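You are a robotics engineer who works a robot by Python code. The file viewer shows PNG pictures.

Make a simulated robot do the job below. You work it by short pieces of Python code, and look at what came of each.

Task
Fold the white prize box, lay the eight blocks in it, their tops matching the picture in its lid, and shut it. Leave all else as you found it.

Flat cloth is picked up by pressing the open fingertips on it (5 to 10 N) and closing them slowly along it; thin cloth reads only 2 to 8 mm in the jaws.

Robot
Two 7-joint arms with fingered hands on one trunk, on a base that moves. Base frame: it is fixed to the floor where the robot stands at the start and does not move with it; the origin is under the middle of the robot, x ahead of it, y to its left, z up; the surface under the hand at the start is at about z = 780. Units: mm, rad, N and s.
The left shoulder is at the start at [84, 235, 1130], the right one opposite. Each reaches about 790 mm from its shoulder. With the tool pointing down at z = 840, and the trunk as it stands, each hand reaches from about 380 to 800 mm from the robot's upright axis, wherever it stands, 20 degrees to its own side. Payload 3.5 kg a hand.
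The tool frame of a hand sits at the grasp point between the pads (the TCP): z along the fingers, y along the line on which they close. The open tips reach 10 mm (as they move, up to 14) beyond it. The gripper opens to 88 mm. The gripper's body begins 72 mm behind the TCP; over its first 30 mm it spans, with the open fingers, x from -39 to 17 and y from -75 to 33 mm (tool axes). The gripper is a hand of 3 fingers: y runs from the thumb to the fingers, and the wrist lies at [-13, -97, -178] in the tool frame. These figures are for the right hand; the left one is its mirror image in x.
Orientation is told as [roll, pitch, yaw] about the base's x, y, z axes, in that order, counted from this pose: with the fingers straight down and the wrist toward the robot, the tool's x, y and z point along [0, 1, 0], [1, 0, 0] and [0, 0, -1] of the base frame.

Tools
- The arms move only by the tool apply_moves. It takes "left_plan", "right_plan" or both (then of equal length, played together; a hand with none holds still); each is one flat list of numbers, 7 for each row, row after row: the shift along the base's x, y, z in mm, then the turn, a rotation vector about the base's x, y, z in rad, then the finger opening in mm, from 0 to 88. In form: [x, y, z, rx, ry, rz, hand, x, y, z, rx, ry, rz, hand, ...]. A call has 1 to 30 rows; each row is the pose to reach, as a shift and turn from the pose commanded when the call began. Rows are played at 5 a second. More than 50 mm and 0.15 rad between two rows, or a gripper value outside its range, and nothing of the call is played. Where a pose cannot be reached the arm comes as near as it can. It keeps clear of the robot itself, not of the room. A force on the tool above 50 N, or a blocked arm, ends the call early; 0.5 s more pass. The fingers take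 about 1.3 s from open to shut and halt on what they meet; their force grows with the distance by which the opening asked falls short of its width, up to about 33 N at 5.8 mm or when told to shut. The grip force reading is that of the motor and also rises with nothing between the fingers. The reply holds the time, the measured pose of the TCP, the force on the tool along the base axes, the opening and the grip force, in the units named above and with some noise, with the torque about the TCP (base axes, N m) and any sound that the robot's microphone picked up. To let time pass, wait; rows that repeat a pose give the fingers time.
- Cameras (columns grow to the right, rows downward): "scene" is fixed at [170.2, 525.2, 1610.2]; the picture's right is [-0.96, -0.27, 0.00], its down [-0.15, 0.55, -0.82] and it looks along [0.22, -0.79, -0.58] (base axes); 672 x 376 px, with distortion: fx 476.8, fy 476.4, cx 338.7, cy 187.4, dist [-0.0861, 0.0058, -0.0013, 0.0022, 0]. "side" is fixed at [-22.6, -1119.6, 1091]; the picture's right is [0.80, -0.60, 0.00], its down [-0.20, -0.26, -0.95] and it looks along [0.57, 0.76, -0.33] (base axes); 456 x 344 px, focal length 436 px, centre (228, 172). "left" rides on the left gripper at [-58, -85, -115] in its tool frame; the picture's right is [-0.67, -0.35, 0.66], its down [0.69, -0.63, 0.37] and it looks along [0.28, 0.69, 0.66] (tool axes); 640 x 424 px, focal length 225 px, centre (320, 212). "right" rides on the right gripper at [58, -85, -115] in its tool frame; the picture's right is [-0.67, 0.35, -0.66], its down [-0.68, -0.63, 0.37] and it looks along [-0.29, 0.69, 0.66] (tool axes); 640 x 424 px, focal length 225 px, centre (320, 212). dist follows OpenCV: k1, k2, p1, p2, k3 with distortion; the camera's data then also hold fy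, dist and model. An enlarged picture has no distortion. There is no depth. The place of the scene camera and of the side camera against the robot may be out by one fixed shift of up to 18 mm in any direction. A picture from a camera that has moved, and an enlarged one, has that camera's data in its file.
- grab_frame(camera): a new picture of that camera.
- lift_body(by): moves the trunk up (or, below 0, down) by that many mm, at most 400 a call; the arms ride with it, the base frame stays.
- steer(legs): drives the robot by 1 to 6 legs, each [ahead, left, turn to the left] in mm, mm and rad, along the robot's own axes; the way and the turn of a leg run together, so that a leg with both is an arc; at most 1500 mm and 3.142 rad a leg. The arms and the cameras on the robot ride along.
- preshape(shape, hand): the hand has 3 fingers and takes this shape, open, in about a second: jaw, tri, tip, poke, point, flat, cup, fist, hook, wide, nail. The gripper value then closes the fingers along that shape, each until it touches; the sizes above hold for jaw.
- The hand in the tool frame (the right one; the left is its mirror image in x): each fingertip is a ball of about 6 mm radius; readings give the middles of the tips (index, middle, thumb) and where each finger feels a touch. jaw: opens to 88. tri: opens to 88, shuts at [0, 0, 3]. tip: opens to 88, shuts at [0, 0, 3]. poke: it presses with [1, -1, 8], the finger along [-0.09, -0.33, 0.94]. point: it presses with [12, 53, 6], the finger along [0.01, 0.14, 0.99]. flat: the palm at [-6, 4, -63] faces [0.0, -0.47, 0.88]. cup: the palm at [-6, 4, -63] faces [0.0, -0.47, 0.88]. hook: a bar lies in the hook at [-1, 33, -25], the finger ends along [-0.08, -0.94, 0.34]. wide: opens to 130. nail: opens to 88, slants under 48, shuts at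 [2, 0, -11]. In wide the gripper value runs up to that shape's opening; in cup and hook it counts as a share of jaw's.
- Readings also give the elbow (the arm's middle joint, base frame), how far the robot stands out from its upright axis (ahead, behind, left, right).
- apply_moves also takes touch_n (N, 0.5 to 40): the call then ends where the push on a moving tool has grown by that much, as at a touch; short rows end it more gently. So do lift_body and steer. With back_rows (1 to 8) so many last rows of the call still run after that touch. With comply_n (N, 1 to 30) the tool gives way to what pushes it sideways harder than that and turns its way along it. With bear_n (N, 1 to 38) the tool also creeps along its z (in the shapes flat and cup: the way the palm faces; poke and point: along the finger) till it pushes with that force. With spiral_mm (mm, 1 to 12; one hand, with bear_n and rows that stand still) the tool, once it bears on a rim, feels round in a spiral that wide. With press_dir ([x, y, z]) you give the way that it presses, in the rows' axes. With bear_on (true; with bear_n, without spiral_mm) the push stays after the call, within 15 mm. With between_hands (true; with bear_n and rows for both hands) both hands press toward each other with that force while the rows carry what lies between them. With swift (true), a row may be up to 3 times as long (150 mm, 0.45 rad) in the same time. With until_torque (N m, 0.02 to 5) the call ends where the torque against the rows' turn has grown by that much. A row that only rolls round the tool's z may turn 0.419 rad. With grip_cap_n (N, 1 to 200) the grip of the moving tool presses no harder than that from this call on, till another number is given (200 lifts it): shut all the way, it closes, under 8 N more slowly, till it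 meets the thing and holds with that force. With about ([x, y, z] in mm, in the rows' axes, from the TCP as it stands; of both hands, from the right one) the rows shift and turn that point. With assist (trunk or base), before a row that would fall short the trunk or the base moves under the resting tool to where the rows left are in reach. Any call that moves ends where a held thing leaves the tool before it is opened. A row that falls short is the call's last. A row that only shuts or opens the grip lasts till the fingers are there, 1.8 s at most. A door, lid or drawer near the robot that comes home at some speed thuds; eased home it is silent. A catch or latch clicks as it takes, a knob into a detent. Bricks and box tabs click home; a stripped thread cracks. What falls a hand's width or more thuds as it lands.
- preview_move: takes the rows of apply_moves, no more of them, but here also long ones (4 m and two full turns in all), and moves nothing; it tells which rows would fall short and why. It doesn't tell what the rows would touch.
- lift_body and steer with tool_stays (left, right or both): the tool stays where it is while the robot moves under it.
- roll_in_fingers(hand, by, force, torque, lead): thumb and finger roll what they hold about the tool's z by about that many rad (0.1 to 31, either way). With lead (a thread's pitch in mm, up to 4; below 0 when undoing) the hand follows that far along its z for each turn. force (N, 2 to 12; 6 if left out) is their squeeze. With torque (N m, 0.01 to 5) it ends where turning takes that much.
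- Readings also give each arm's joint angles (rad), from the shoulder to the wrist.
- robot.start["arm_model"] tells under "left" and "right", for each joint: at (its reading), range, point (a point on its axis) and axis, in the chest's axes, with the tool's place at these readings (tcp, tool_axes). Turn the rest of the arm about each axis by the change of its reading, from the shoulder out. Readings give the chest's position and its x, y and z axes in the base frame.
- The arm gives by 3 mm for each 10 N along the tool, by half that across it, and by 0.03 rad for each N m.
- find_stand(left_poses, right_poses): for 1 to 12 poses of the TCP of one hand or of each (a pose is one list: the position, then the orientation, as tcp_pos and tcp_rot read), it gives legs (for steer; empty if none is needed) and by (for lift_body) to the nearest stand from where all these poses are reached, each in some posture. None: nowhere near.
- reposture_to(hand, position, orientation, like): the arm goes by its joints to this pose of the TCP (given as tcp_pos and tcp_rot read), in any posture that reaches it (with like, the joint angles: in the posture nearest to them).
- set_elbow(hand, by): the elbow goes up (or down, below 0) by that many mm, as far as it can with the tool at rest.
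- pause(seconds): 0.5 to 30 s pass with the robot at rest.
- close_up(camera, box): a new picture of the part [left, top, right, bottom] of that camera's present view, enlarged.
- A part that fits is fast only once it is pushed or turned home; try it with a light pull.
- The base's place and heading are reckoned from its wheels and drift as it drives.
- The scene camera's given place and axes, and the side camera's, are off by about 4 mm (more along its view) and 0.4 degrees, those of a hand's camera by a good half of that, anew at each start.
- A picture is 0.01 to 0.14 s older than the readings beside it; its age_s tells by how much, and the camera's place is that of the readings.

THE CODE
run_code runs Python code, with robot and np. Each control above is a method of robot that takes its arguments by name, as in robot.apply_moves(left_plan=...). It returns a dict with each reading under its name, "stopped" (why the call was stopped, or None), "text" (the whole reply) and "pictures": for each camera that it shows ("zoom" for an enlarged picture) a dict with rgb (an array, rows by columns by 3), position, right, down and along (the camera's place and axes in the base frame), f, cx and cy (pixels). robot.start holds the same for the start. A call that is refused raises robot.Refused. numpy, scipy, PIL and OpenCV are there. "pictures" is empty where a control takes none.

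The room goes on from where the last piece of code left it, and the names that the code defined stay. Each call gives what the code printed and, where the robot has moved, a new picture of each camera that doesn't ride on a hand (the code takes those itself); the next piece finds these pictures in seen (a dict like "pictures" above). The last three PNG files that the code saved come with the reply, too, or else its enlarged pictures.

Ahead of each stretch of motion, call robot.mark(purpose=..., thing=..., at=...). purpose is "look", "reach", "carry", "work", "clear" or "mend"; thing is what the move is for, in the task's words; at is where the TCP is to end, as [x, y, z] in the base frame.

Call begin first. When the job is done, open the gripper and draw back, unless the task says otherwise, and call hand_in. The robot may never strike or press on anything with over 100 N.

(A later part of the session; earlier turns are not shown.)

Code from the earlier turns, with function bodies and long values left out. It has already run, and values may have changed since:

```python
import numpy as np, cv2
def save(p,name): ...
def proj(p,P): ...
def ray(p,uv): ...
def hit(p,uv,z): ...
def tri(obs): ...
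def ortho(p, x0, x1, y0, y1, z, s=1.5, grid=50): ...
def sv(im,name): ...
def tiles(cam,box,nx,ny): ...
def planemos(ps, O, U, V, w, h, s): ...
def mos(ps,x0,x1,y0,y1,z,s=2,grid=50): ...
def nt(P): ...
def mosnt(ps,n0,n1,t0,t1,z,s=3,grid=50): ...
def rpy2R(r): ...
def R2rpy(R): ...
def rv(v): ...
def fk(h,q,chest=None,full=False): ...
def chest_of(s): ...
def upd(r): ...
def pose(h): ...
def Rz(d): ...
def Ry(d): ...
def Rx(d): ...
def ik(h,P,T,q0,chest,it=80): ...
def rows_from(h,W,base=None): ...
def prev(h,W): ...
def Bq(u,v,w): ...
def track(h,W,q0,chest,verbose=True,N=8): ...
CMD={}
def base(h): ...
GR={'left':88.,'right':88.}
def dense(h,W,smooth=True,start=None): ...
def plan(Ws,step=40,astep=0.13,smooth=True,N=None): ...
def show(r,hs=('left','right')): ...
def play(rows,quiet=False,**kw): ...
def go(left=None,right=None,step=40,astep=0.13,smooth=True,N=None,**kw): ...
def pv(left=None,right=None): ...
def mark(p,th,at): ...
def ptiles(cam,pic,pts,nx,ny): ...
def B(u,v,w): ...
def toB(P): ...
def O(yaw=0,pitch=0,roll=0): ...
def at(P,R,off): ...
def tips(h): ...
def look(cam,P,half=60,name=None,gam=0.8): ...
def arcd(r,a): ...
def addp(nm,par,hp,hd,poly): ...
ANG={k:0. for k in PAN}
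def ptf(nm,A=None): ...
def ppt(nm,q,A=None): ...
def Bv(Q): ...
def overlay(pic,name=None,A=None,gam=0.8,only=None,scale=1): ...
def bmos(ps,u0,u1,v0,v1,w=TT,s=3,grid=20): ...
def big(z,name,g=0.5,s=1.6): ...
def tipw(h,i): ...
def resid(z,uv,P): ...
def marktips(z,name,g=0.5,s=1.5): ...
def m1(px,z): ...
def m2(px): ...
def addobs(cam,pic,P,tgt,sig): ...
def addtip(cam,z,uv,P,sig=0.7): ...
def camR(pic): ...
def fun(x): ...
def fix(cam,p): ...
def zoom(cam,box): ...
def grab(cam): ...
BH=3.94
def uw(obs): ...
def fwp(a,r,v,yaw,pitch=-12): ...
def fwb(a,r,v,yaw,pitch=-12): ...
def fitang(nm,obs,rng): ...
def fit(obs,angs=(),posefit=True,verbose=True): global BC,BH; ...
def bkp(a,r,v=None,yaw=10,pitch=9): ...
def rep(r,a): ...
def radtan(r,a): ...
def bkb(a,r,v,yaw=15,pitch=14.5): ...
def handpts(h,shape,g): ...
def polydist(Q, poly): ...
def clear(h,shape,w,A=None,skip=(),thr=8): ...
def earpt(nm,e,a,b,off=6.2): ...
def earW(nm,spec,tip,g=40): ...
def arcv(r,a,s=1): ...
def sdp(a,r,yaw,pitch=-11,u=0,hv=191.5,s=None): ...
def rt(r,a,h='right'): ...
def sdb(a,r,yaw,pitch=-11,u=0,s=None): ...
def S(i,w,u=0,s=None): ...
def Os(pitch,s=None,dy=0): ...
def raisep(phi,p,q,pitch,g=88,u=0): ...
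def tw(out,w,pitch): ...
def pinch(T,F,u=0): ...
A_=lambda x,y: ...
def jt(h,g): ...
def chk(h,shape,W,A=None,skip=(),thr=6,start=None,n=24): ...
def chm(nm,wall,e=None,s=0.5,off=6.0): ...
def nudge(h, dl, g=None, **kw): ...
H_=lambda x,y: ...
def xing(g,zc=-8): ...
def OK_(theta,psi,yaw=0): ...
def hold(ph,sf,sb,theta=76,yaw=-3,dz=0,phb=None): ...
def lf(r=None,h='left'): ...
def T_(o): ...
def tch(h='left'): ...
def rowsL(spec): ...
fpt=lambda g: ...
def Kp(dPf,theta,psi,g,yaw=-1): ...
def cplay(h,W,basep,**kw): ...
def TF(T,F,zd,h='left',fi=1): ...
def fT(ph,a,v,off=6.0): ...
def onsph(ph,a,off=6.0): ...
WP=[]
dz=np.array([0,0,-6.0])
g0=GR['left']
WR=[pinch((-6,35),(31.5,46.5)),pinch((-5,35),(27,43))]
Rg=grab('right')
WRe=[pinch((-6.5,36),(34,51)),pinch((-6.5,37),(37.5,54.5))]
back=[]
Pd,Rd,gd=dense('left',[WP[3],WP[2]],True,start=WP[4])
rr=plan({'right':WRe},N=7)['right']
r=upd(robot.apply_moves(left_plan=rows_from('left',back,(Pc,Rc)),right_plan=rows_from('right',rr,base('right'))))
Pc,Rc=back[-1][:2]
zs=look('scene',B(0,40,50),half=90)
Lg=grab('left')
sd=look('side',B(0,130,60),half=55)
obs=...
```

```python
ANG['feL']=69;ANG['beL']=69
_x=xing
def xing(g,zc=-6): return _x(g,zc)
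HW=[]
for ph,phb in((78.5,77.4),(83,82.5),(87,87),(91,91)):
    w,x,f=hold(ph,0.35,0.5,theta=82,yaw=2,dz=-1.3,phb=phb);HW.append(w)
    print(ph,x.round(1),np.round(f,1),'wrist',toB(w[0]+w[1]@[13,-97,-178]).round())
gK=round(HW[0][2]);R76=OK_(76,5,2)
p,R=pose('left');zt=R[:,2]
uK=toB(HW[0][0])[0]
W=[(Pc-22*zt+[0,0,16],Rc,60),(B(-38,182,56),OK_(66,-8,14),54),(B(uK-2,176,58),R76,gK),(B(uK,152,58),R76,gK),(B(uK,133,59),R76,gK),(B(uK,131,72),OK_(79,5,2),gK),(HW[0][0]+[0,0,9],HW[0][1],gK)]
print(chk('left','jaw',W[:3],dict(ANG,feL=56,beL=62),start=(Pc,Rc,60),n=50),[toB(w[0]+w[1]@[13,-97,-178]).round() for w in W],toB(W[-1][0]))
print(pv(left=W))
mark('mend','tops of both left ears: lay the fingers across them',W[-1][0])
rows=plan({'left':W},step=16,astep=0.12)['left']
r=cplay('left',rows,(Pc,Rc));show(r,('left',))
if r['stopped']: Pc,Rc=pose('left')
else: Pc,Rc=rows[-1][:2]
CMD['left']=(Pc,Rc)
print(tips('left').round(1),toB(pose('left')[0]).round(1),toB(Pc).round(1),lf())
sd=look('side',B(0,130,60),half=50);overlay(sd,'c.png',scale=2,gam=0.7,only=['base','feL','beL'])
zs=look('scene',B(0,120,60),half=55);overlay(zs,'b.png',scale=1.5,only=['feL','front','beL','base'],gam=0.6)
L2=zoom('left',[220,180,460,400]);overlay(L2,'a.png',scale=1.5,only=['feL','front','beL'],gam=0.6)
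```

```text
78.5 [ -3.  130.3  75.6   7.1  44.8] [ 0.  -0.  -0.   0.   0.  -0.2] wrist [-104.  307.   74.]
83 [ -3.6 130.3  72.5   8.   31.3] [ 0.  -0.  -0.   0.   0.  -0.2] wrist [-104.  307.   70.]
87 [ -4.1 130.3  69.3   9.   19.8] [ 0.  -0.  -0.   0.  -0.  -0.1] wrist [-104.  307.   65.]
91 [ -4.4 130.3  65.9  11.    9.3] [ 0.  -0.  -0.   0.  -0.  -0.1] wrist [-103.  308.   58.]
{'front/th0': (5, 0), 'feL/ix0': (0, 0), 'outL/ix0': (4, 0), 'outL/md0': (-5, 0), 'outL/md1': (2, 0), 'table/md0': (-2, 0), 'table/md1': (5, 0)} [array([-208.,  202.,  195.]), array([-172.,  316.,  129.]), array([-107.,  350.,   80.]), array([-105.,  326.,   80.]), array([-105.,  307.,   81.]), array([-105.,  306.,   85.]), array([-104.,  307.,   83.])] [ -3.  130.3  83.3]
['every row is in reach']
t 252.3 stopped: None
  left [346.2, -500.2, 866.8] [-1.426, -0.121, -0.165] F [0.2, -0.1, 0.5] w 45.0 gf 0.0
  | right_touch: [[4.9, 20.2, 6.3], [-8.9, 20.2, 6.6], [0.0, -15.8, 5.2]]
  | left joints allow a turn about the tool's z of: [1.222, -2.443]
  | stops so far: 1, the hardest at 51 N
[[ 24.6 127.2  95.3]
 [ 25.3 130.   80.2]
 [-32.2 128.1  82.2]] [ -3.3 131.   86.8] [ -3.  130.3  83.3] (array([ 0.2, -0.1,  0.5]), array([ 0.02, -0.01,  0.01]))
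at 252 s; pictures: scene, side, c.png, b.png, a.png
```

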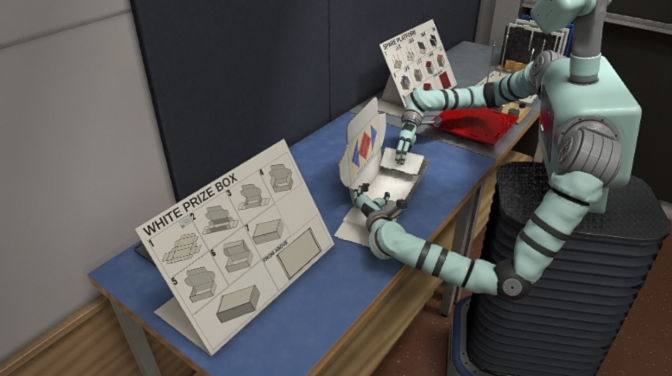

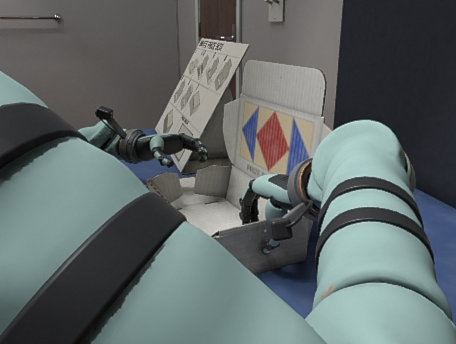

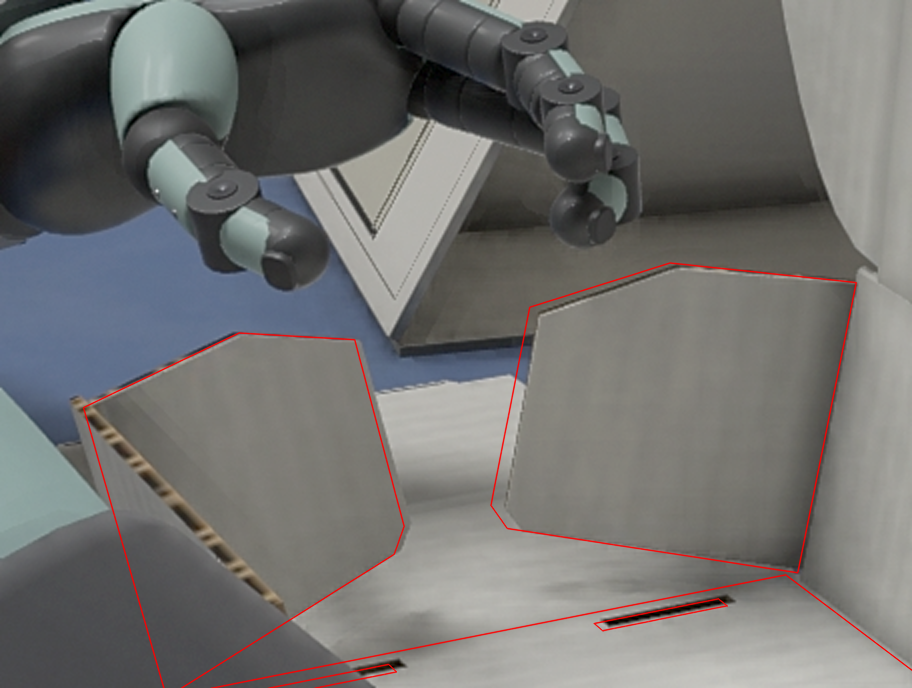

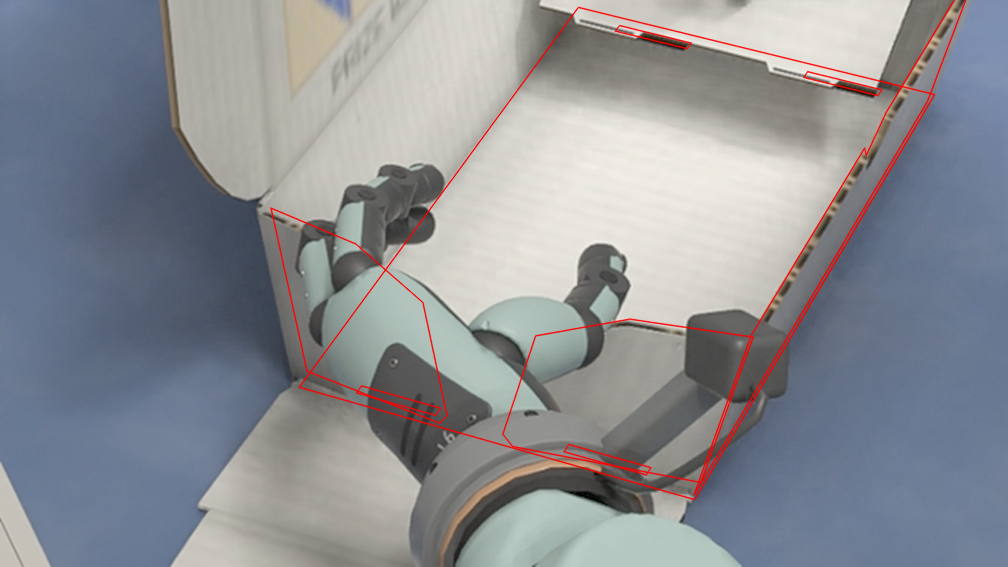

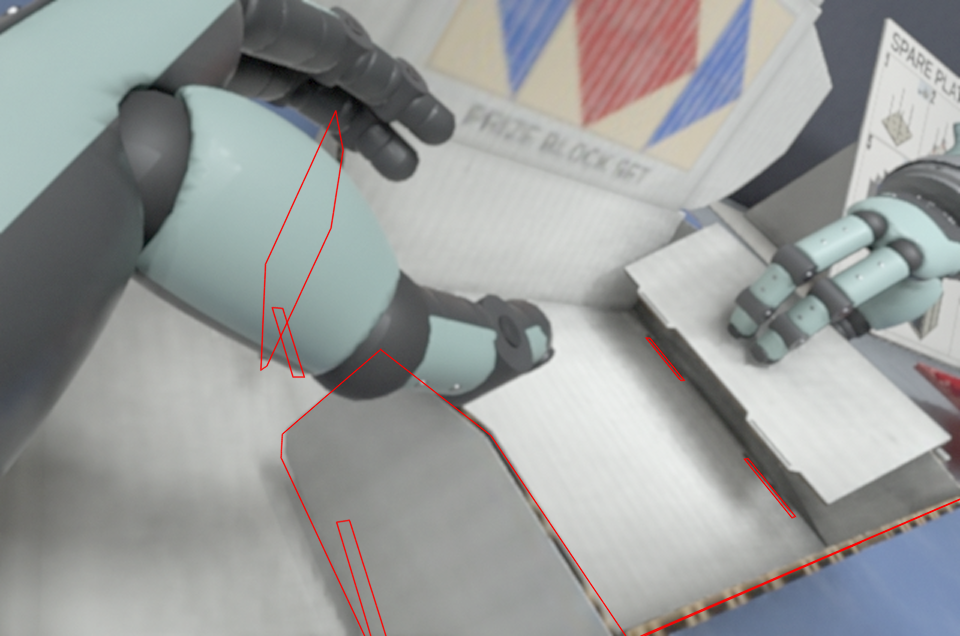

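```python
sh=Rz(BH)@np.array([2.3,0,0]);pre=np.array([0,0,-3.8])
rows=[(HW[0][0]+sh+[0,0,3],HW[0][1],gK),(HW[0][0]+sh+[0,0,-1],HW[0][1],gK),(HW[0][0]+sh+pre,HW[0][1],gK),(HW[0][0]+sh+pre,HW[0][1],gK)]
for ph,th_ in((80.3,82),(82,81.7),(84,81.3),(86,80.9),(87.5,80.5),(89,80)):
    w,x,f=hold(ph,0.35,0.5,theta=th_,yaw=2,dz=-1.3,phb=ph-0.5);rows.append((w[0]+sh+pre,w[1],w[2]));print(ph,x.round(1),toB(rows[-1][0]+w[1]@[13,-97,-178]).round())
rows+=[rows[-1]]*2
mark('work','front and back walls of the box: hold them upright',rows[-1][0])
r=cplay('left',rows,(Pc,Rc));show(r)
if r['stopped']: Pc,Rc=pose('left')
else: Pc,Rc=rows[-1][:2]
CMD['left']=(Pc,Rc)
print(tips('left').round(1),toB(pose('left')[0]).round(1),toB(Pc).round(1),lf(),tch())
A=dict(ANG,front=89,back=89)
sd=look('side',B(0,130,60),half=50);overlay(sd,'c.png',A,scale=2,gam=0.7,only=['base','feL','beL'])
zs=look('scene',B(0,30,60),half=85);overlay(zs,'b.png',A,scale=1.5)
Lg=grab('left');overlay(Lg,'a.png',A,scale=1.5,gam=0.6)
```

```text
80.3 [ -3.4 130.3  74.3   7.3  38.8] [-102.  307.   69.]
82 [ -3.5 130.2  73.1   7.7  34.1] [-102.  307.   68.]
84 [ -3.7 130.2  71.7   8.3  28.5] [-102.  307.   67.]
86 [ -3.8 130.2  70.1   9.   23.1] [-102.  307.   66.]
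87.5 [ -3.9 130.2  68.9   9.7  19.1] [-101.  307.   64.]
89 [ -4.  130.2  67.6  10.4  15.1] [-101.  307.   64.]
t 255.0 stopped: stopped in row 12 (left hand): the held thing left the tool; the commanded pose is now the measured one
  left [346.5, -500.2, 847.7] [-1.391, -0.178, -0.178] F [0.7, 1.7, 4.1] w 11.5 gf 0.1
  right [307.8, -737.0, 827.9] [0.002, -0.372, 1.4] F [0.0, -0.7, 2.1] w 31.9 gf 0.4
  | left_mean force: [0.29, 0.34, 1.43]
  | left_touch: [-, [14.1, 18.8, 1.1], [4.4, -18.2, -7.9]]
  | right_mean force: [-0.44, -0.23, 1.74]
  | right_touch: [[5.3, 19.6, 5.5], [-8.7, 19.5, 6.3], [-0.1, -16.0, 5.2]]
  | left joints allow a turn about the tool's z of: [1.222, -2.443]
  | stops so far: 1, the hardest at 51 N
  | stopped in row 12 (left hand): the held thing left the tool; the commanded pose is now the measured one
[[  9.2 127.5  73.7]
 [ 12.  130.2  60.6]
 [-13.4 128.6  68.3]] [ -3.  131.   67.7] [ -3.  131.   67.7] (array([0.4, 1.8, 4.1]), array([ 0.05,  0.02, -0.02])) [None, array([ 18. , 132.5,  57.2]), array([-20.4, 139.6,  61.6])]
at 256 s; pictures: scene, side, c.png, b.png, a.png
```

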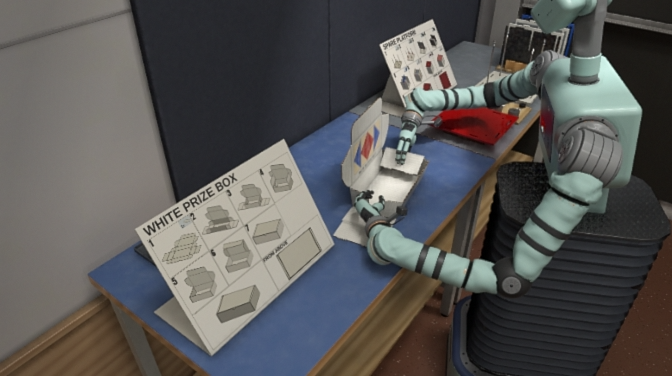

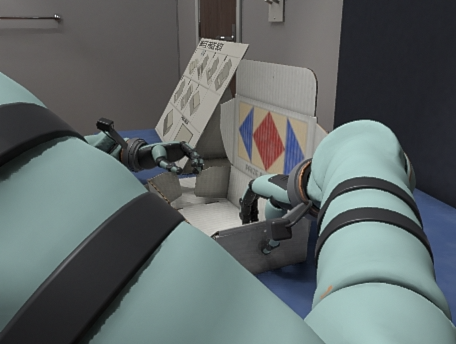

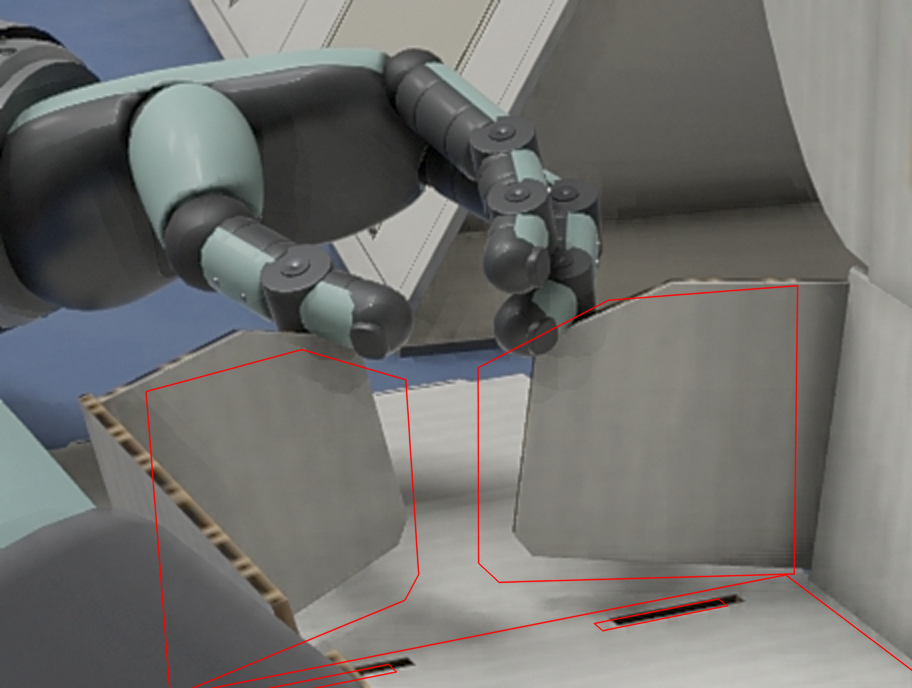

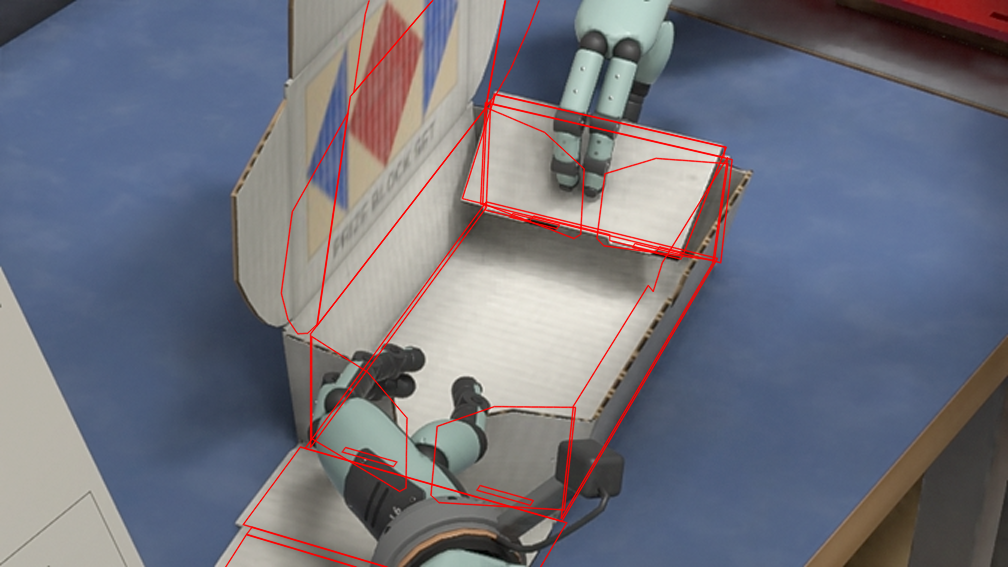

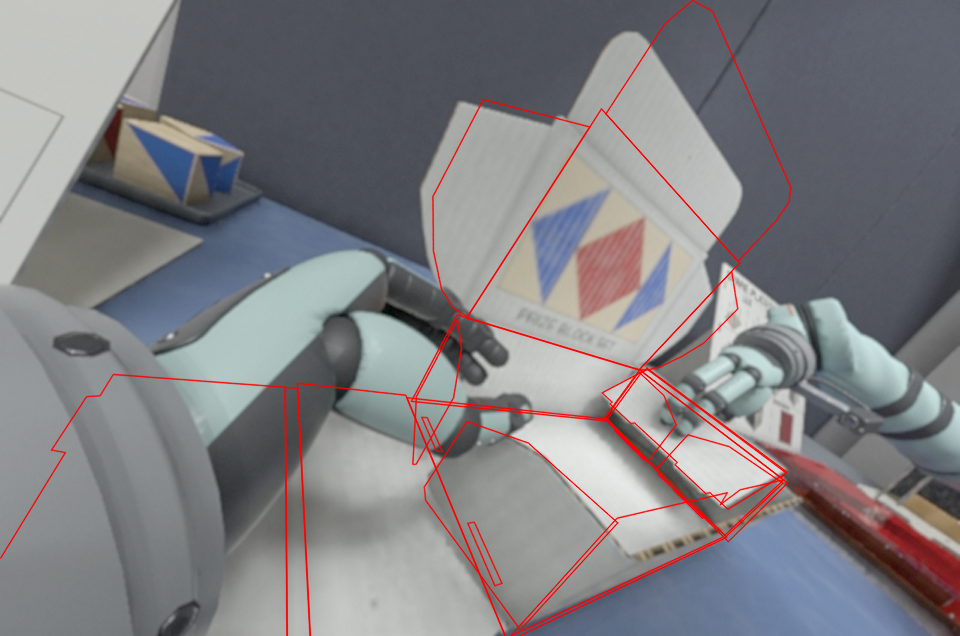

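```python
sh=Rz(BH)@np.array([3.2,0,0])
def HK(ph,dz=0,g=None,th_=80):
    w,x,f=hold(ph,0.3,0.45,theta=th_,yaw=2,dz=-1.3,phb=ph-0.5);return (w[0]+sh+[0,0,dz],w[1],w[2] if g is None else g)
w0=HK(78.5);gK=round(w0[2]);print(toB(w0[0]).round(1),gK)
rows=[(Pc+[0,0,5],Rc,16),(w0[0]+[0,0,3],w0[1],30),(w0[0]+[0,0,4],w0[1],gK),(w0[0]+[0,0,3],w0[1],gK),(w0[0]+[0,0,-2],w0[1],gK),(w0[0]+[0,0,-6],w0[1],gK)]+[(w0[0]+[0,0,-8.5],w0[1],gK)]*3
mark('mend','tops of both left ears: press on their slants',w0[0])
r=cplay('left',rows,(Pc,Rc));show(r,('left',))
if r['stopped']: Pc,Rc=pose('left')
else: Pc,Rc=rows[-1][:2]
CMD['left']=(Pc,Rc)
print(tips('left').round(1),toB(pose('left')[0]).round(1),toB(Pc).round(1),lf(),tch())
sd=look('side',B(0,130,60),half=50);overlay(sd,'c.png',scale=2,gam=0.7,only=['base','feL','beL'])
```

```text
[-1.000e-01  1.297e+02  7.430e+01] 47
t 258.1 stopped: None
  left [349.7, -502.7, 850.4] [-1.397, -0.118, -0.159] F [-2.1, 3.7, 17.0] w 44.4 gf 0.1
  | left_mean force: [-2.01, 3.7, 15.98]
  | left_touch: [-, [11.9, 34.6, -1.2], [2.2, -35.6, -7.5]]
  | right_mean force: [1.2, -0.9, 1.16]
  | right_touch: [[4.6, 19.8, 6.0], [-7.8, 19.5, 6.1], [0.4, -16.2, 5.0]]
  | left joints allow a turn about the tool's z of: [1.222, -2.443]
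  | stops so far: 1, the hardest at 51 N
[[ 29.9 126.   78.4]
 [ 28.5 127.7  66.3]
 [-26.9 126.2  69.1]] [  0.6 129.1  70.4] [-1.000e-01  1.297e+02  6.580e+01] (array([-2.7,  3.3, 17. ]), array([ 0.09, -0.09,  0.01])) [None, array([ 36.2, 133. ,  63. ]), array([-34.8, 136.3,  65.3])]
at 258 s; pictures: scene, side, c.png
```

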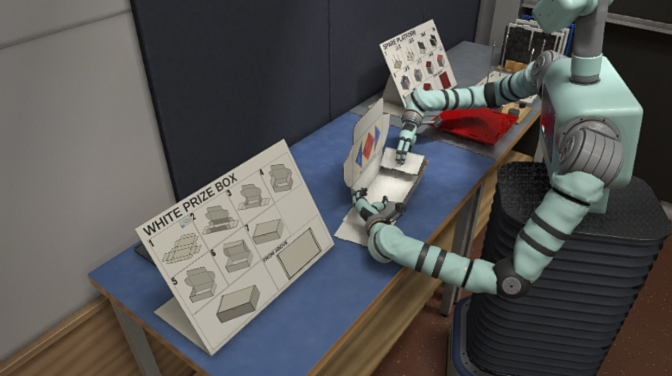

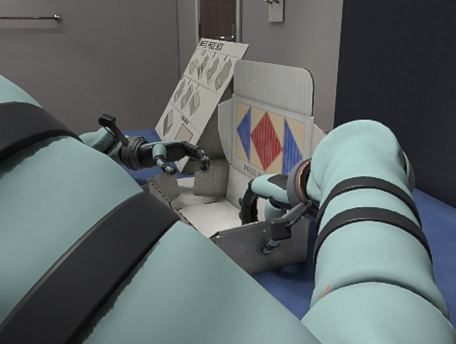

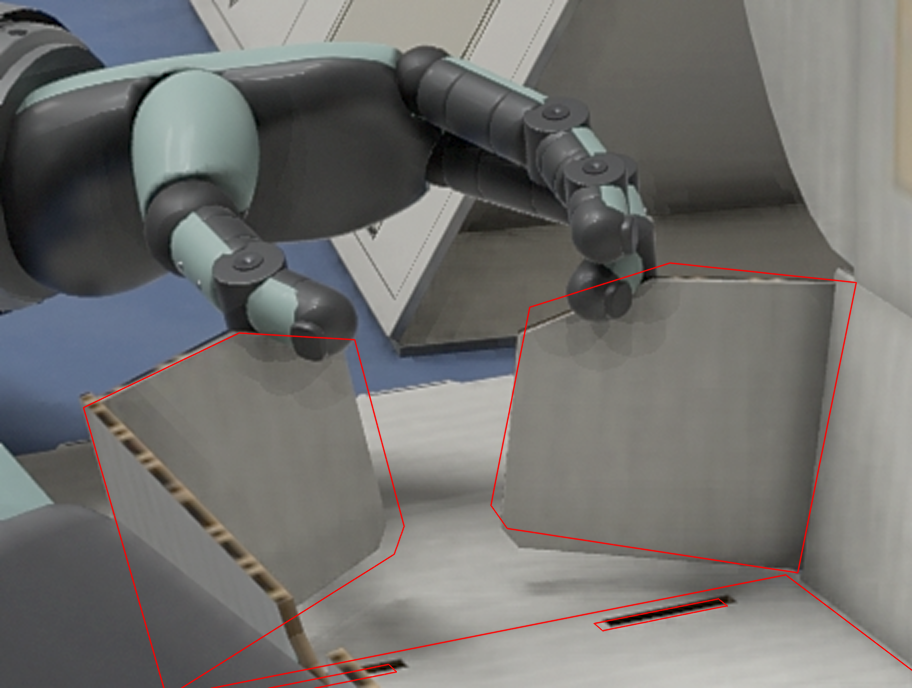

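```python
rows=[]
for i,ph in enumerate((80,81.5,83,84.5,86,87.5,88.7)):
    w=HK(ph,-8.2);rows.append((w[0]+Rz(BH)@np.array([0.2*i,0,0]),w[1],w[2]));print(ph,toB(rows[-1][0]).round(1),round(w[2],1),toB(rows[-1][0]+w[1]@[13,-97,-178]).round())
rows+=[rows[-1]]*2
mark('work','front and back walls of the box: hold them upright',rows[-1][0])
r=cplay('left',rows,(Pc,Rc));show(r)
if r['stopped']: Pc,Rc=pose('left')
else: Pc,Rc=rows[-1][:2]
CMD['left']=(Pc,Rc)
print(tips('left').round(1),toB(pose('left')[0]).round(1),toB(Pc).round(1),lf(),tch())
A=dict(ANG,front=89,back=89)
sd=look('side',B(0,130,60),half=50);overlay(sd,'c.png',A,scale=2,gam=0.7,only=['base','feL','beL'])
zs=look('scene',B(0,30,60),half=85);overlay(zs,'b.png',A,scale=1.5)
```

```text
80 [ -0.2 129.7  65.2] 42.7 [-101.  306.   72.]
81.5 [ -0.  129.7  64.3] 38.4 [-101.  306.   70.]
83 [1.000e-01 1.297e+02 6.330e+01] 34.2 [-100.  306.   69.]
84.5 [  0.2 129.7  62.2] 30.1 [-100.  306.   67.]
86 [  0.3 129.7  61.1] 26.0 [-100.  306.   65.]
87.5 [  0.4 129.7  60. ] 22.0 [-100.  306.   63.]
88.7 [  0.5 129.7  59. ] 18.8 [-99. 307.  61.]
t 260.6 stopped: None
  left [351.6, -498.0, 845.8] [-1.395, -0.161, -0.168] F [2.3, 7.2, 23.0] w 17.6 gf 0.0
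  right [306.9, -737.4, 830.1] [0.002, -0.372, 1.4] F [0.0, -1.4, 0.3] w 31.8 gf 0.6
  | left_mean force: [1.89, 6.05, 20.59]
  | left_touch: [-, [14.1, 18.0, 2.3], [4.7, -25.4, -11.4]]
  | right_mean force: [0.51, -1.23, 0.75]
  | right_touch: [[5.1, 19.9, 5.4], -, [-0.4, -15.8, 4.1]]
  | left joints allow a turn about the tool's z of: [1.222, -2.443]
  | stops so far: 1, the hardest at 51 N
[[ 15.4 130.3  72.4]
 [ 14.4 133.2  58.6]
 [-11.9 131.8  63.7]] [  1.6 134.1  65.8] [  0.5 129.7  59. ] (array([ 1. ,  7.5, 23. ]), array([ 0.24,  0.23, -0.2 ])) [None, array([ 21.7, 134.5,  54.6]), array([-23.2, 145.9,  59.1])]
at 261 s; pictures: scene, side, c.png, b.png
```

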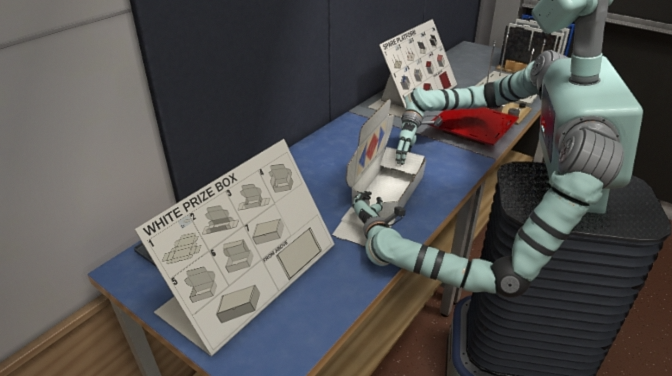

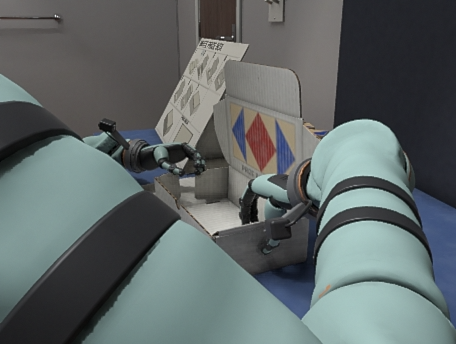

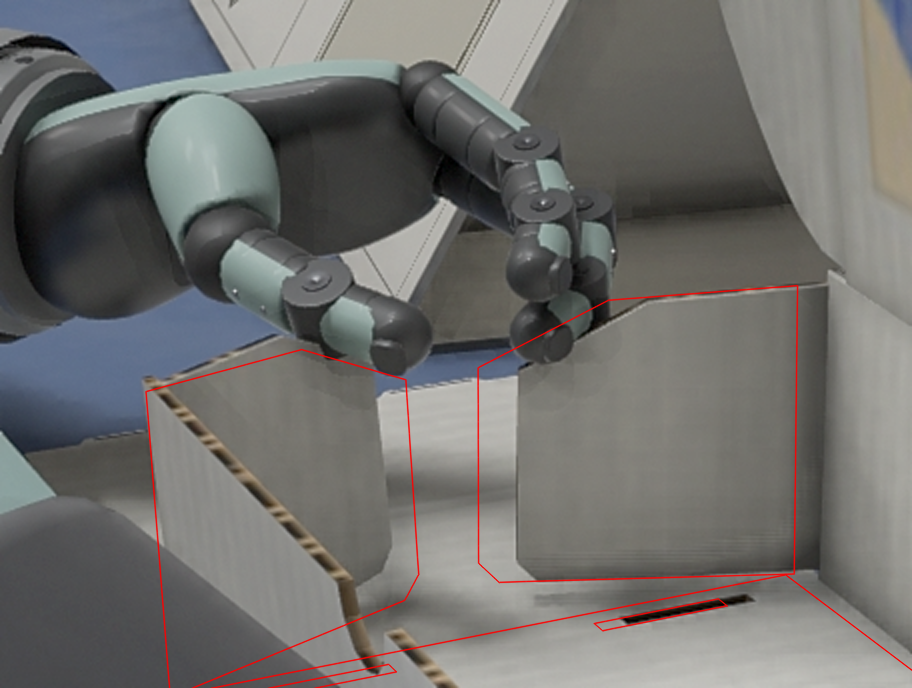

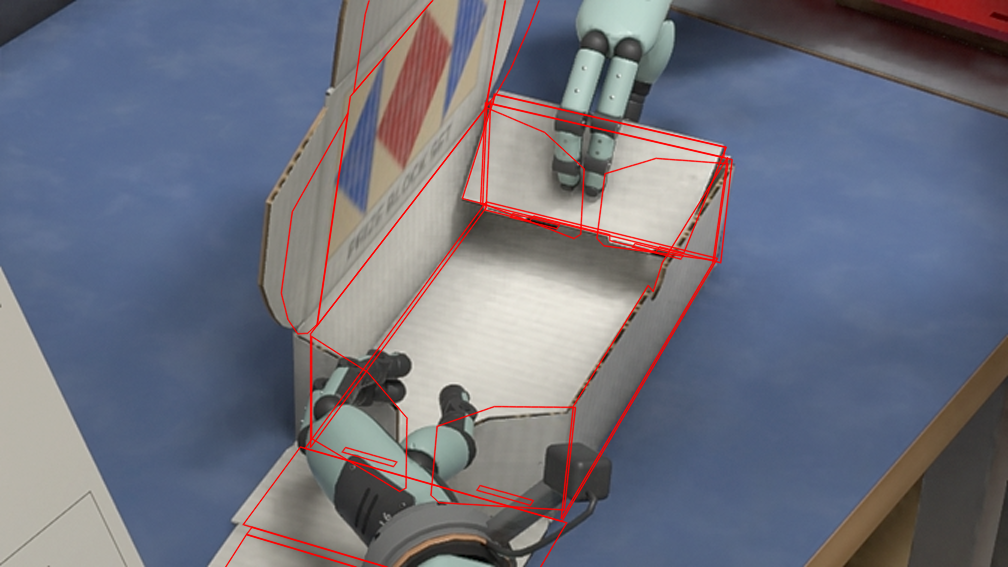

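```python
WR=[pinch((-6.3,37),(32,48.5)),pinch((-6.3,36.5),(26,41)),pinch((-6.5,35.5),(19.5,35))]
for w in WR: print(toB(w[0]).round(1),np.degrees(R2rpy(w[1])).round(1),round(w[2],1))
mark('work','right inner wall of the box: roll it down over the ears',WR[-1][0])
r=go(right=WR,step=3,astep=0.05,touch_n=20);print(tips('right').round(1),lf(h='right'),tch('right'),lf())
zs=look('scene',B(0,-30,50),half=70);overlay(zs,'b.png',scale=1.5,only=['base'])
Rg=grab('right');overlay(Rg,'a.png',scale=1.5,only=['base'])
Lg=look('left',B(0,-110,40),half=90);overlay(Lg,'c.png',scale=1.5,only=['base'])
```

```text
[   0.  -111.1   47.5] [  0.  -16.7  79.9] 28.0
[  -0.  -113.3   43.7] [ 0.  -7.9 79.9] 20.6
[   0.  -115.9   40.2] [ 0.   1.1 79.9] 14.0
t 263.2 stopped: None
  right [303.6, -741.7, 821.1] [-0.001, 0.018, 1.391] F [-0.1, 1.5, 3.9] w 19.6 gf 15.6
  | left_touch: [-, [12.7, 19.7, 3.2], [5.8, -25.8, -12.2]]
  | right_touch: [[5.1, 13.3, 4.4], [-9.2, 13.3, 5.0], [-0.1, -7.4, 1.9]]
  | right joints allow a turn about the tool's z of: [1.92, -4.014]
  | stops so far: 1, the hardest at 51 N
[[  -7.9  -98.    38.4]
 [   6.8  -98.5   38.9]
 [  -2.7 -125.8   39.5]] (array([-0.4,  1.5,  3.9]), array([ 0.05, -0.04,  0.  ])) [array([  -7.8, -101. ,   36.5]), array([   6.5, -101.1,   35.9]), array([  -2.7, -121.7,   39.3])] (array([-0.5,  9. , 23.7]), array([ 0.25,  0.09, -0.2 ]))
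at 263 s; pictures: scene, side, b.png, a.png, c.png
```

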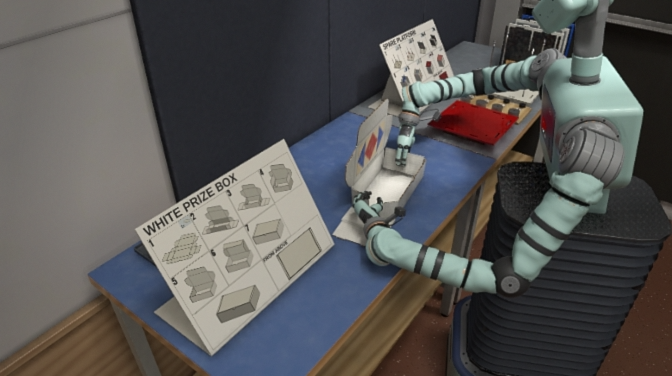

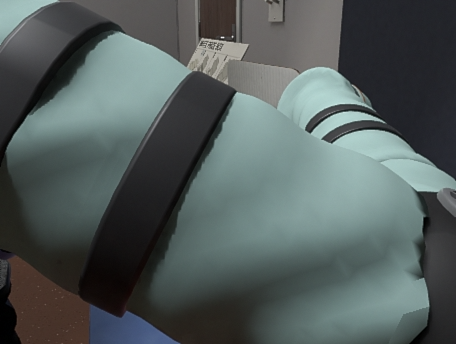

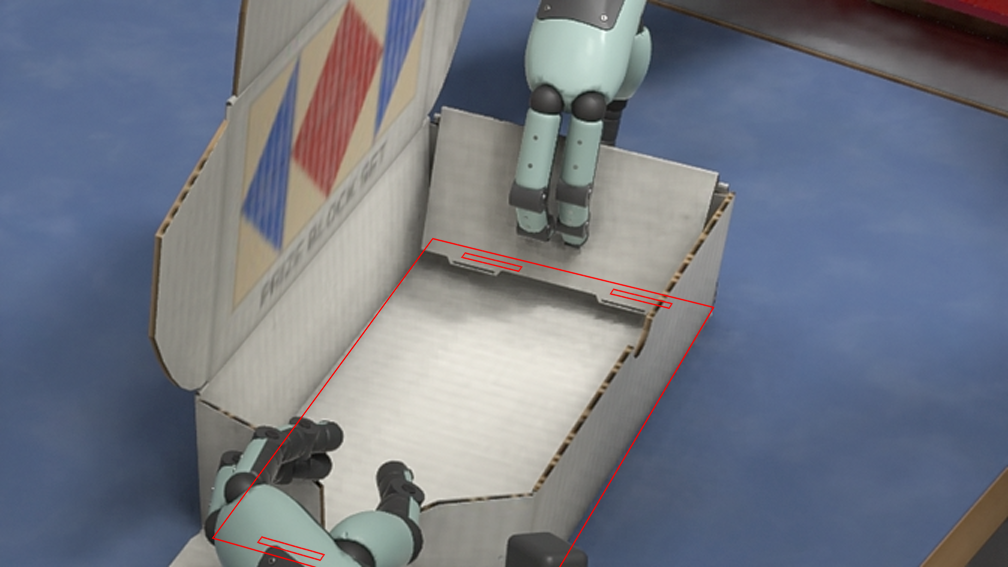

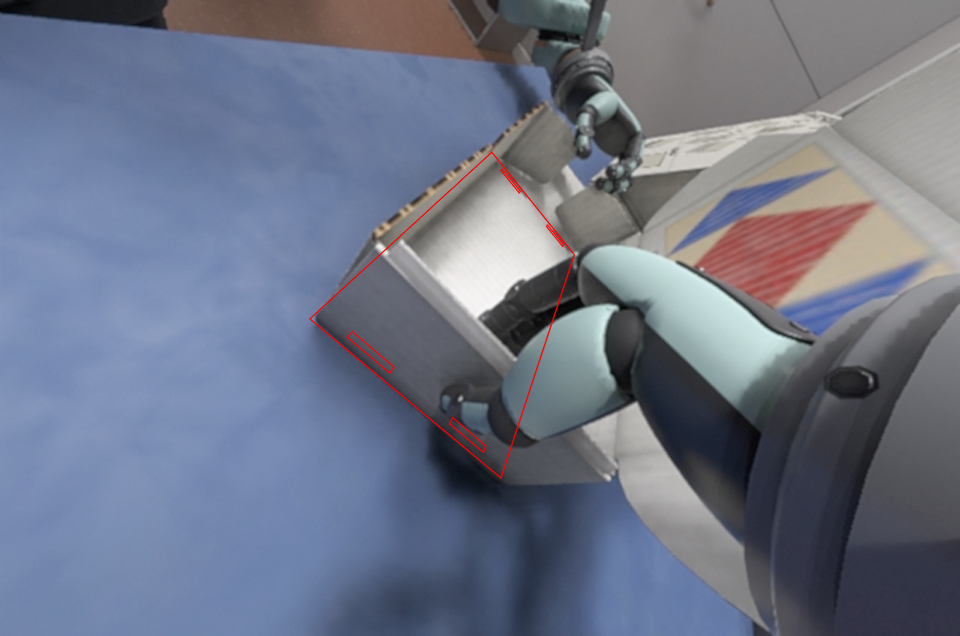

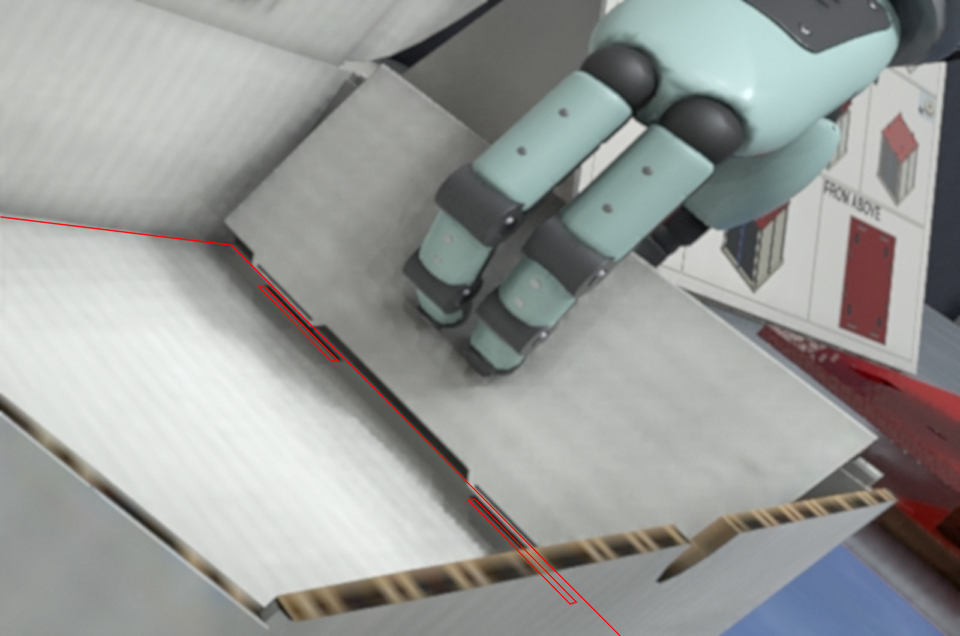

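```python
WR=[pinch((-6,36.5),(17.5,33.5)),pinch((-5.5,36.5),(13,30.5)),pinch((-5.2,36.5),(11.5,29.5))]
for w in WR: print(toB(w[0]).round(1),np.degrees(R2rpy(w[1])).round(1),round(w[2],1))
r=go(right=WR,step=2,astep=0.05,touch_n=25,grip_cap_n=30);print(tips('right').round(1),lf(h='right'),tch('right'),lf())
zs=look('scene',B(0,-30,50),half=70);overlay(zs,'b.png',scale=1.5,only=['base'])
Rg=grab('right');overlay(Rg,'a.png',scale=1.5,only=['base'])
Lg=look('left',B(0,-110,40),half=90);overlay(Lg,'c.png',scale=1.5,only=['base'])
```

```text
[   0.  -116.1   40. ] [ 0.   7.3 79.9] 11.7
[  -0.  -117.2   38.3] [-0.  18.  79.9] 7.4
[   0.  -117.4   37.6] [ 0.  22.7 79.9] 6.1
t 265.4 stopped: None
  right [302.7, -746.1, 818.4] [0.001, 0.39, 1.399] F [-2.8, -5.8, 6.8] w 14.1 gf 30.0
  | left_touch: [-, [13.9, 20.4, 2.9], [4.8, -26.4, -11.6]]
  | right_touch: [[5.0, 8.5, 3.9], [-8.5, 8.9, 6.6], [0.1, -5.5, -1.1]]
  | right joints allow a turn about the tool's z of: [1.745, -1.571]
  | stops so far: 1, the hardest at 51 N
[[  -6.7 -109.8   33. ]
 [   5.4 -109.    33.4]
 [  -2.9 -127.1   40.3]] (array([-1.7, -6.2,  6.8]), array([0.58, 0.13, 0.03])) [array([  -7.9, -112.4,   31.6]), array([   5.6, -113. ,   28.9]), array([  -3. , -123.4,   41.5])] (array([ 2.2,  8.1, 21.7]), array([ 0.21, -0.  , -0.21]))
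at 265 s; pictures: scene, side, b.png, a.png, c.png
```

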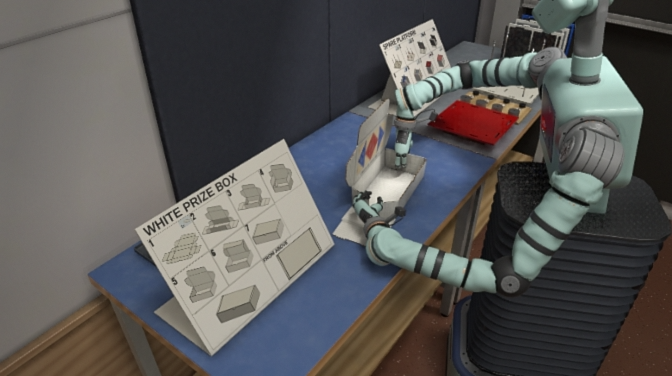

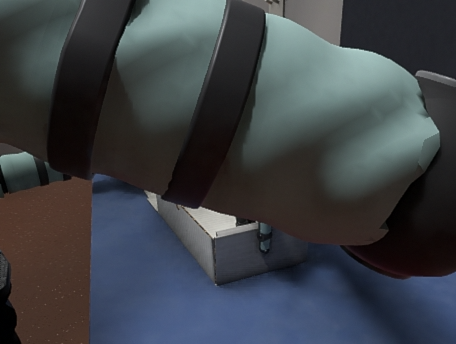

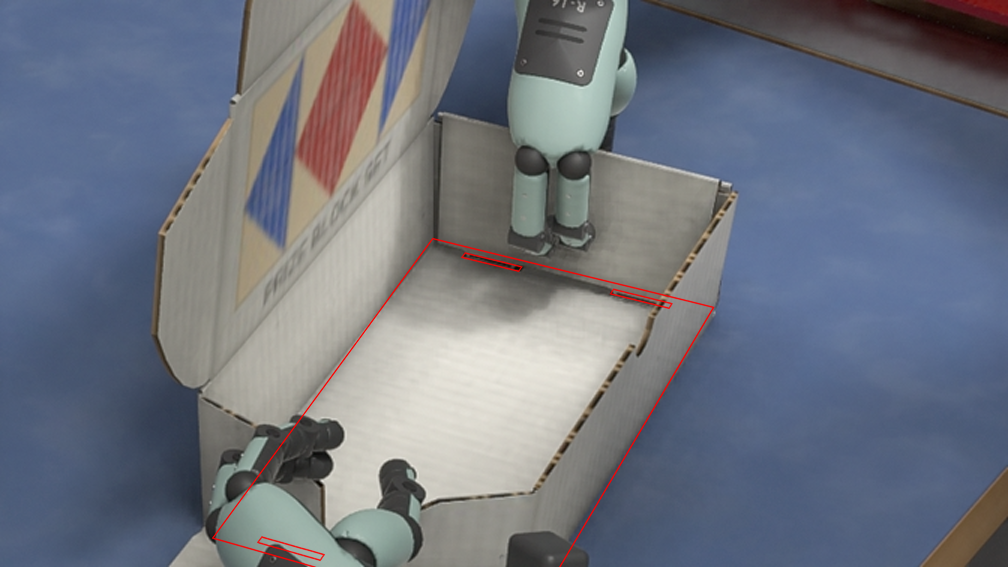

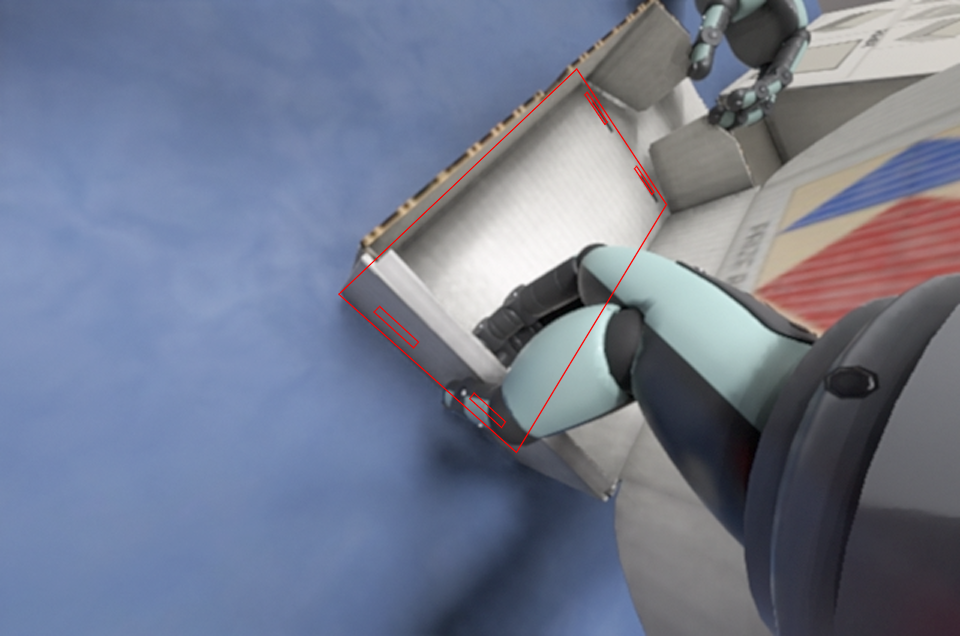

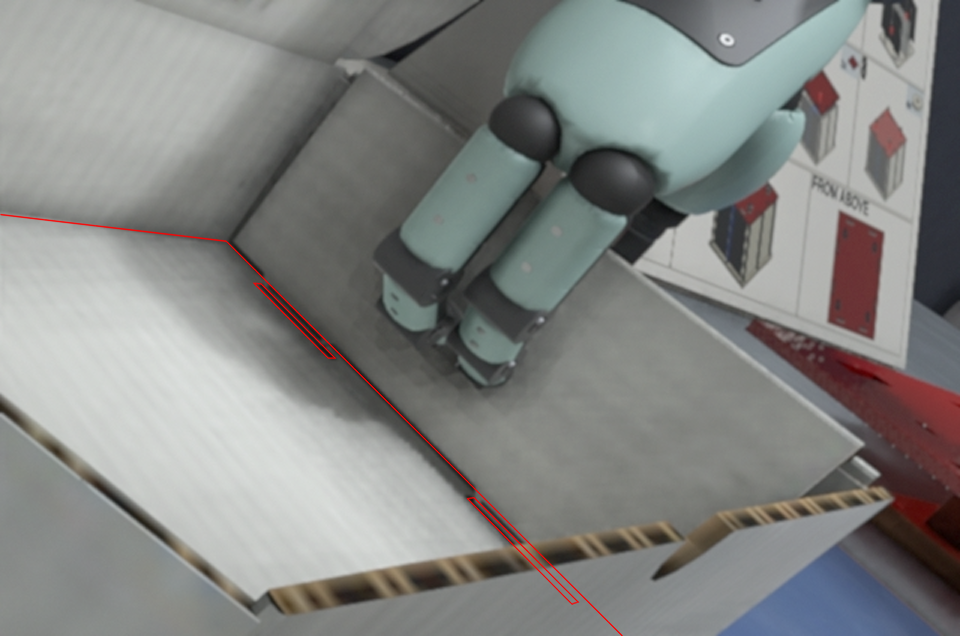

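```python
mark('work','right inner wall of the box: press its tabs into the slots',B(0,-117,32))
gR=GR['right']
r=upd(robot.apply_moves(right_plan=[0,0,0,0,0,0,gR]*10,bear_n=32,press_dir=[0,0,-1]));CMD.pop('right',None);show(r)
print(tips('right').round(1),lf(h='right'),tch('right'),lf())
sd=look('side',B(0,-120,45),half=45);sv((255*(np.asarray(sd['rgb'])/255.)**0.7).astype(np.uint8),'b.png')
Lg=look('left',B(0,-110,35),half=70);overlay(Lg,'c.png',scale=1.5,only=['inL'])
R2=zoom('right',[210,130,330,230]);sv((255*(np.asarray(R2['rgb'])/255.)**0.7).astype(np.uint8),'a.png')
```

```text
t 267.8 stopped: None
  left [350.8, -501.2, 846.3] [-1.395, -0.167, -0.17] F [3.5, 5.4, 21.7] w 19.8 gf 0.0
  right [303.5, -743.9, 813.2] [-0.005, 0.387, 1.392] F [-2.4, -7.1, 32.1] w 14.3 gf 30.4
  | left_mean force: [3.16, 5.62, 21.77]
  | left_touch: [-, [13.8, 20.4, 2.8], [3.4, -27.0, -11.3]]
  | right_mean force: [-1.76, -7.44, 27.14]
  | right_touch: [[6.1, 5.4, 3.9], [-4.7, 5.4, 3.8], [1.5, -16.8, -21.6]]
  | right joints allow a turn about the tool's z of: [1.745, -1.571]
  | stops so far: 1, the hardest at 51 N
[[  -6.9 -109.4   30.8]
 [   5.3 -107.7   30.9]
 [  -2.2 -126.9   36.9]] (array([-1.1, -7.4, 32.1]), array([ 0.55,  0.08, -0.06])) [array([  -8.6, -112.9,   27.5]), array([   2.2, -112.9,   27.7]), array([  -4.1, -123.8,   59.5])] (array([ 2.5,  5.9, 21.7]), array([ 0.18,  0.18, -0.13]))
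at 268 s; pictures: scene, side, b.png, c.png, a.png
```

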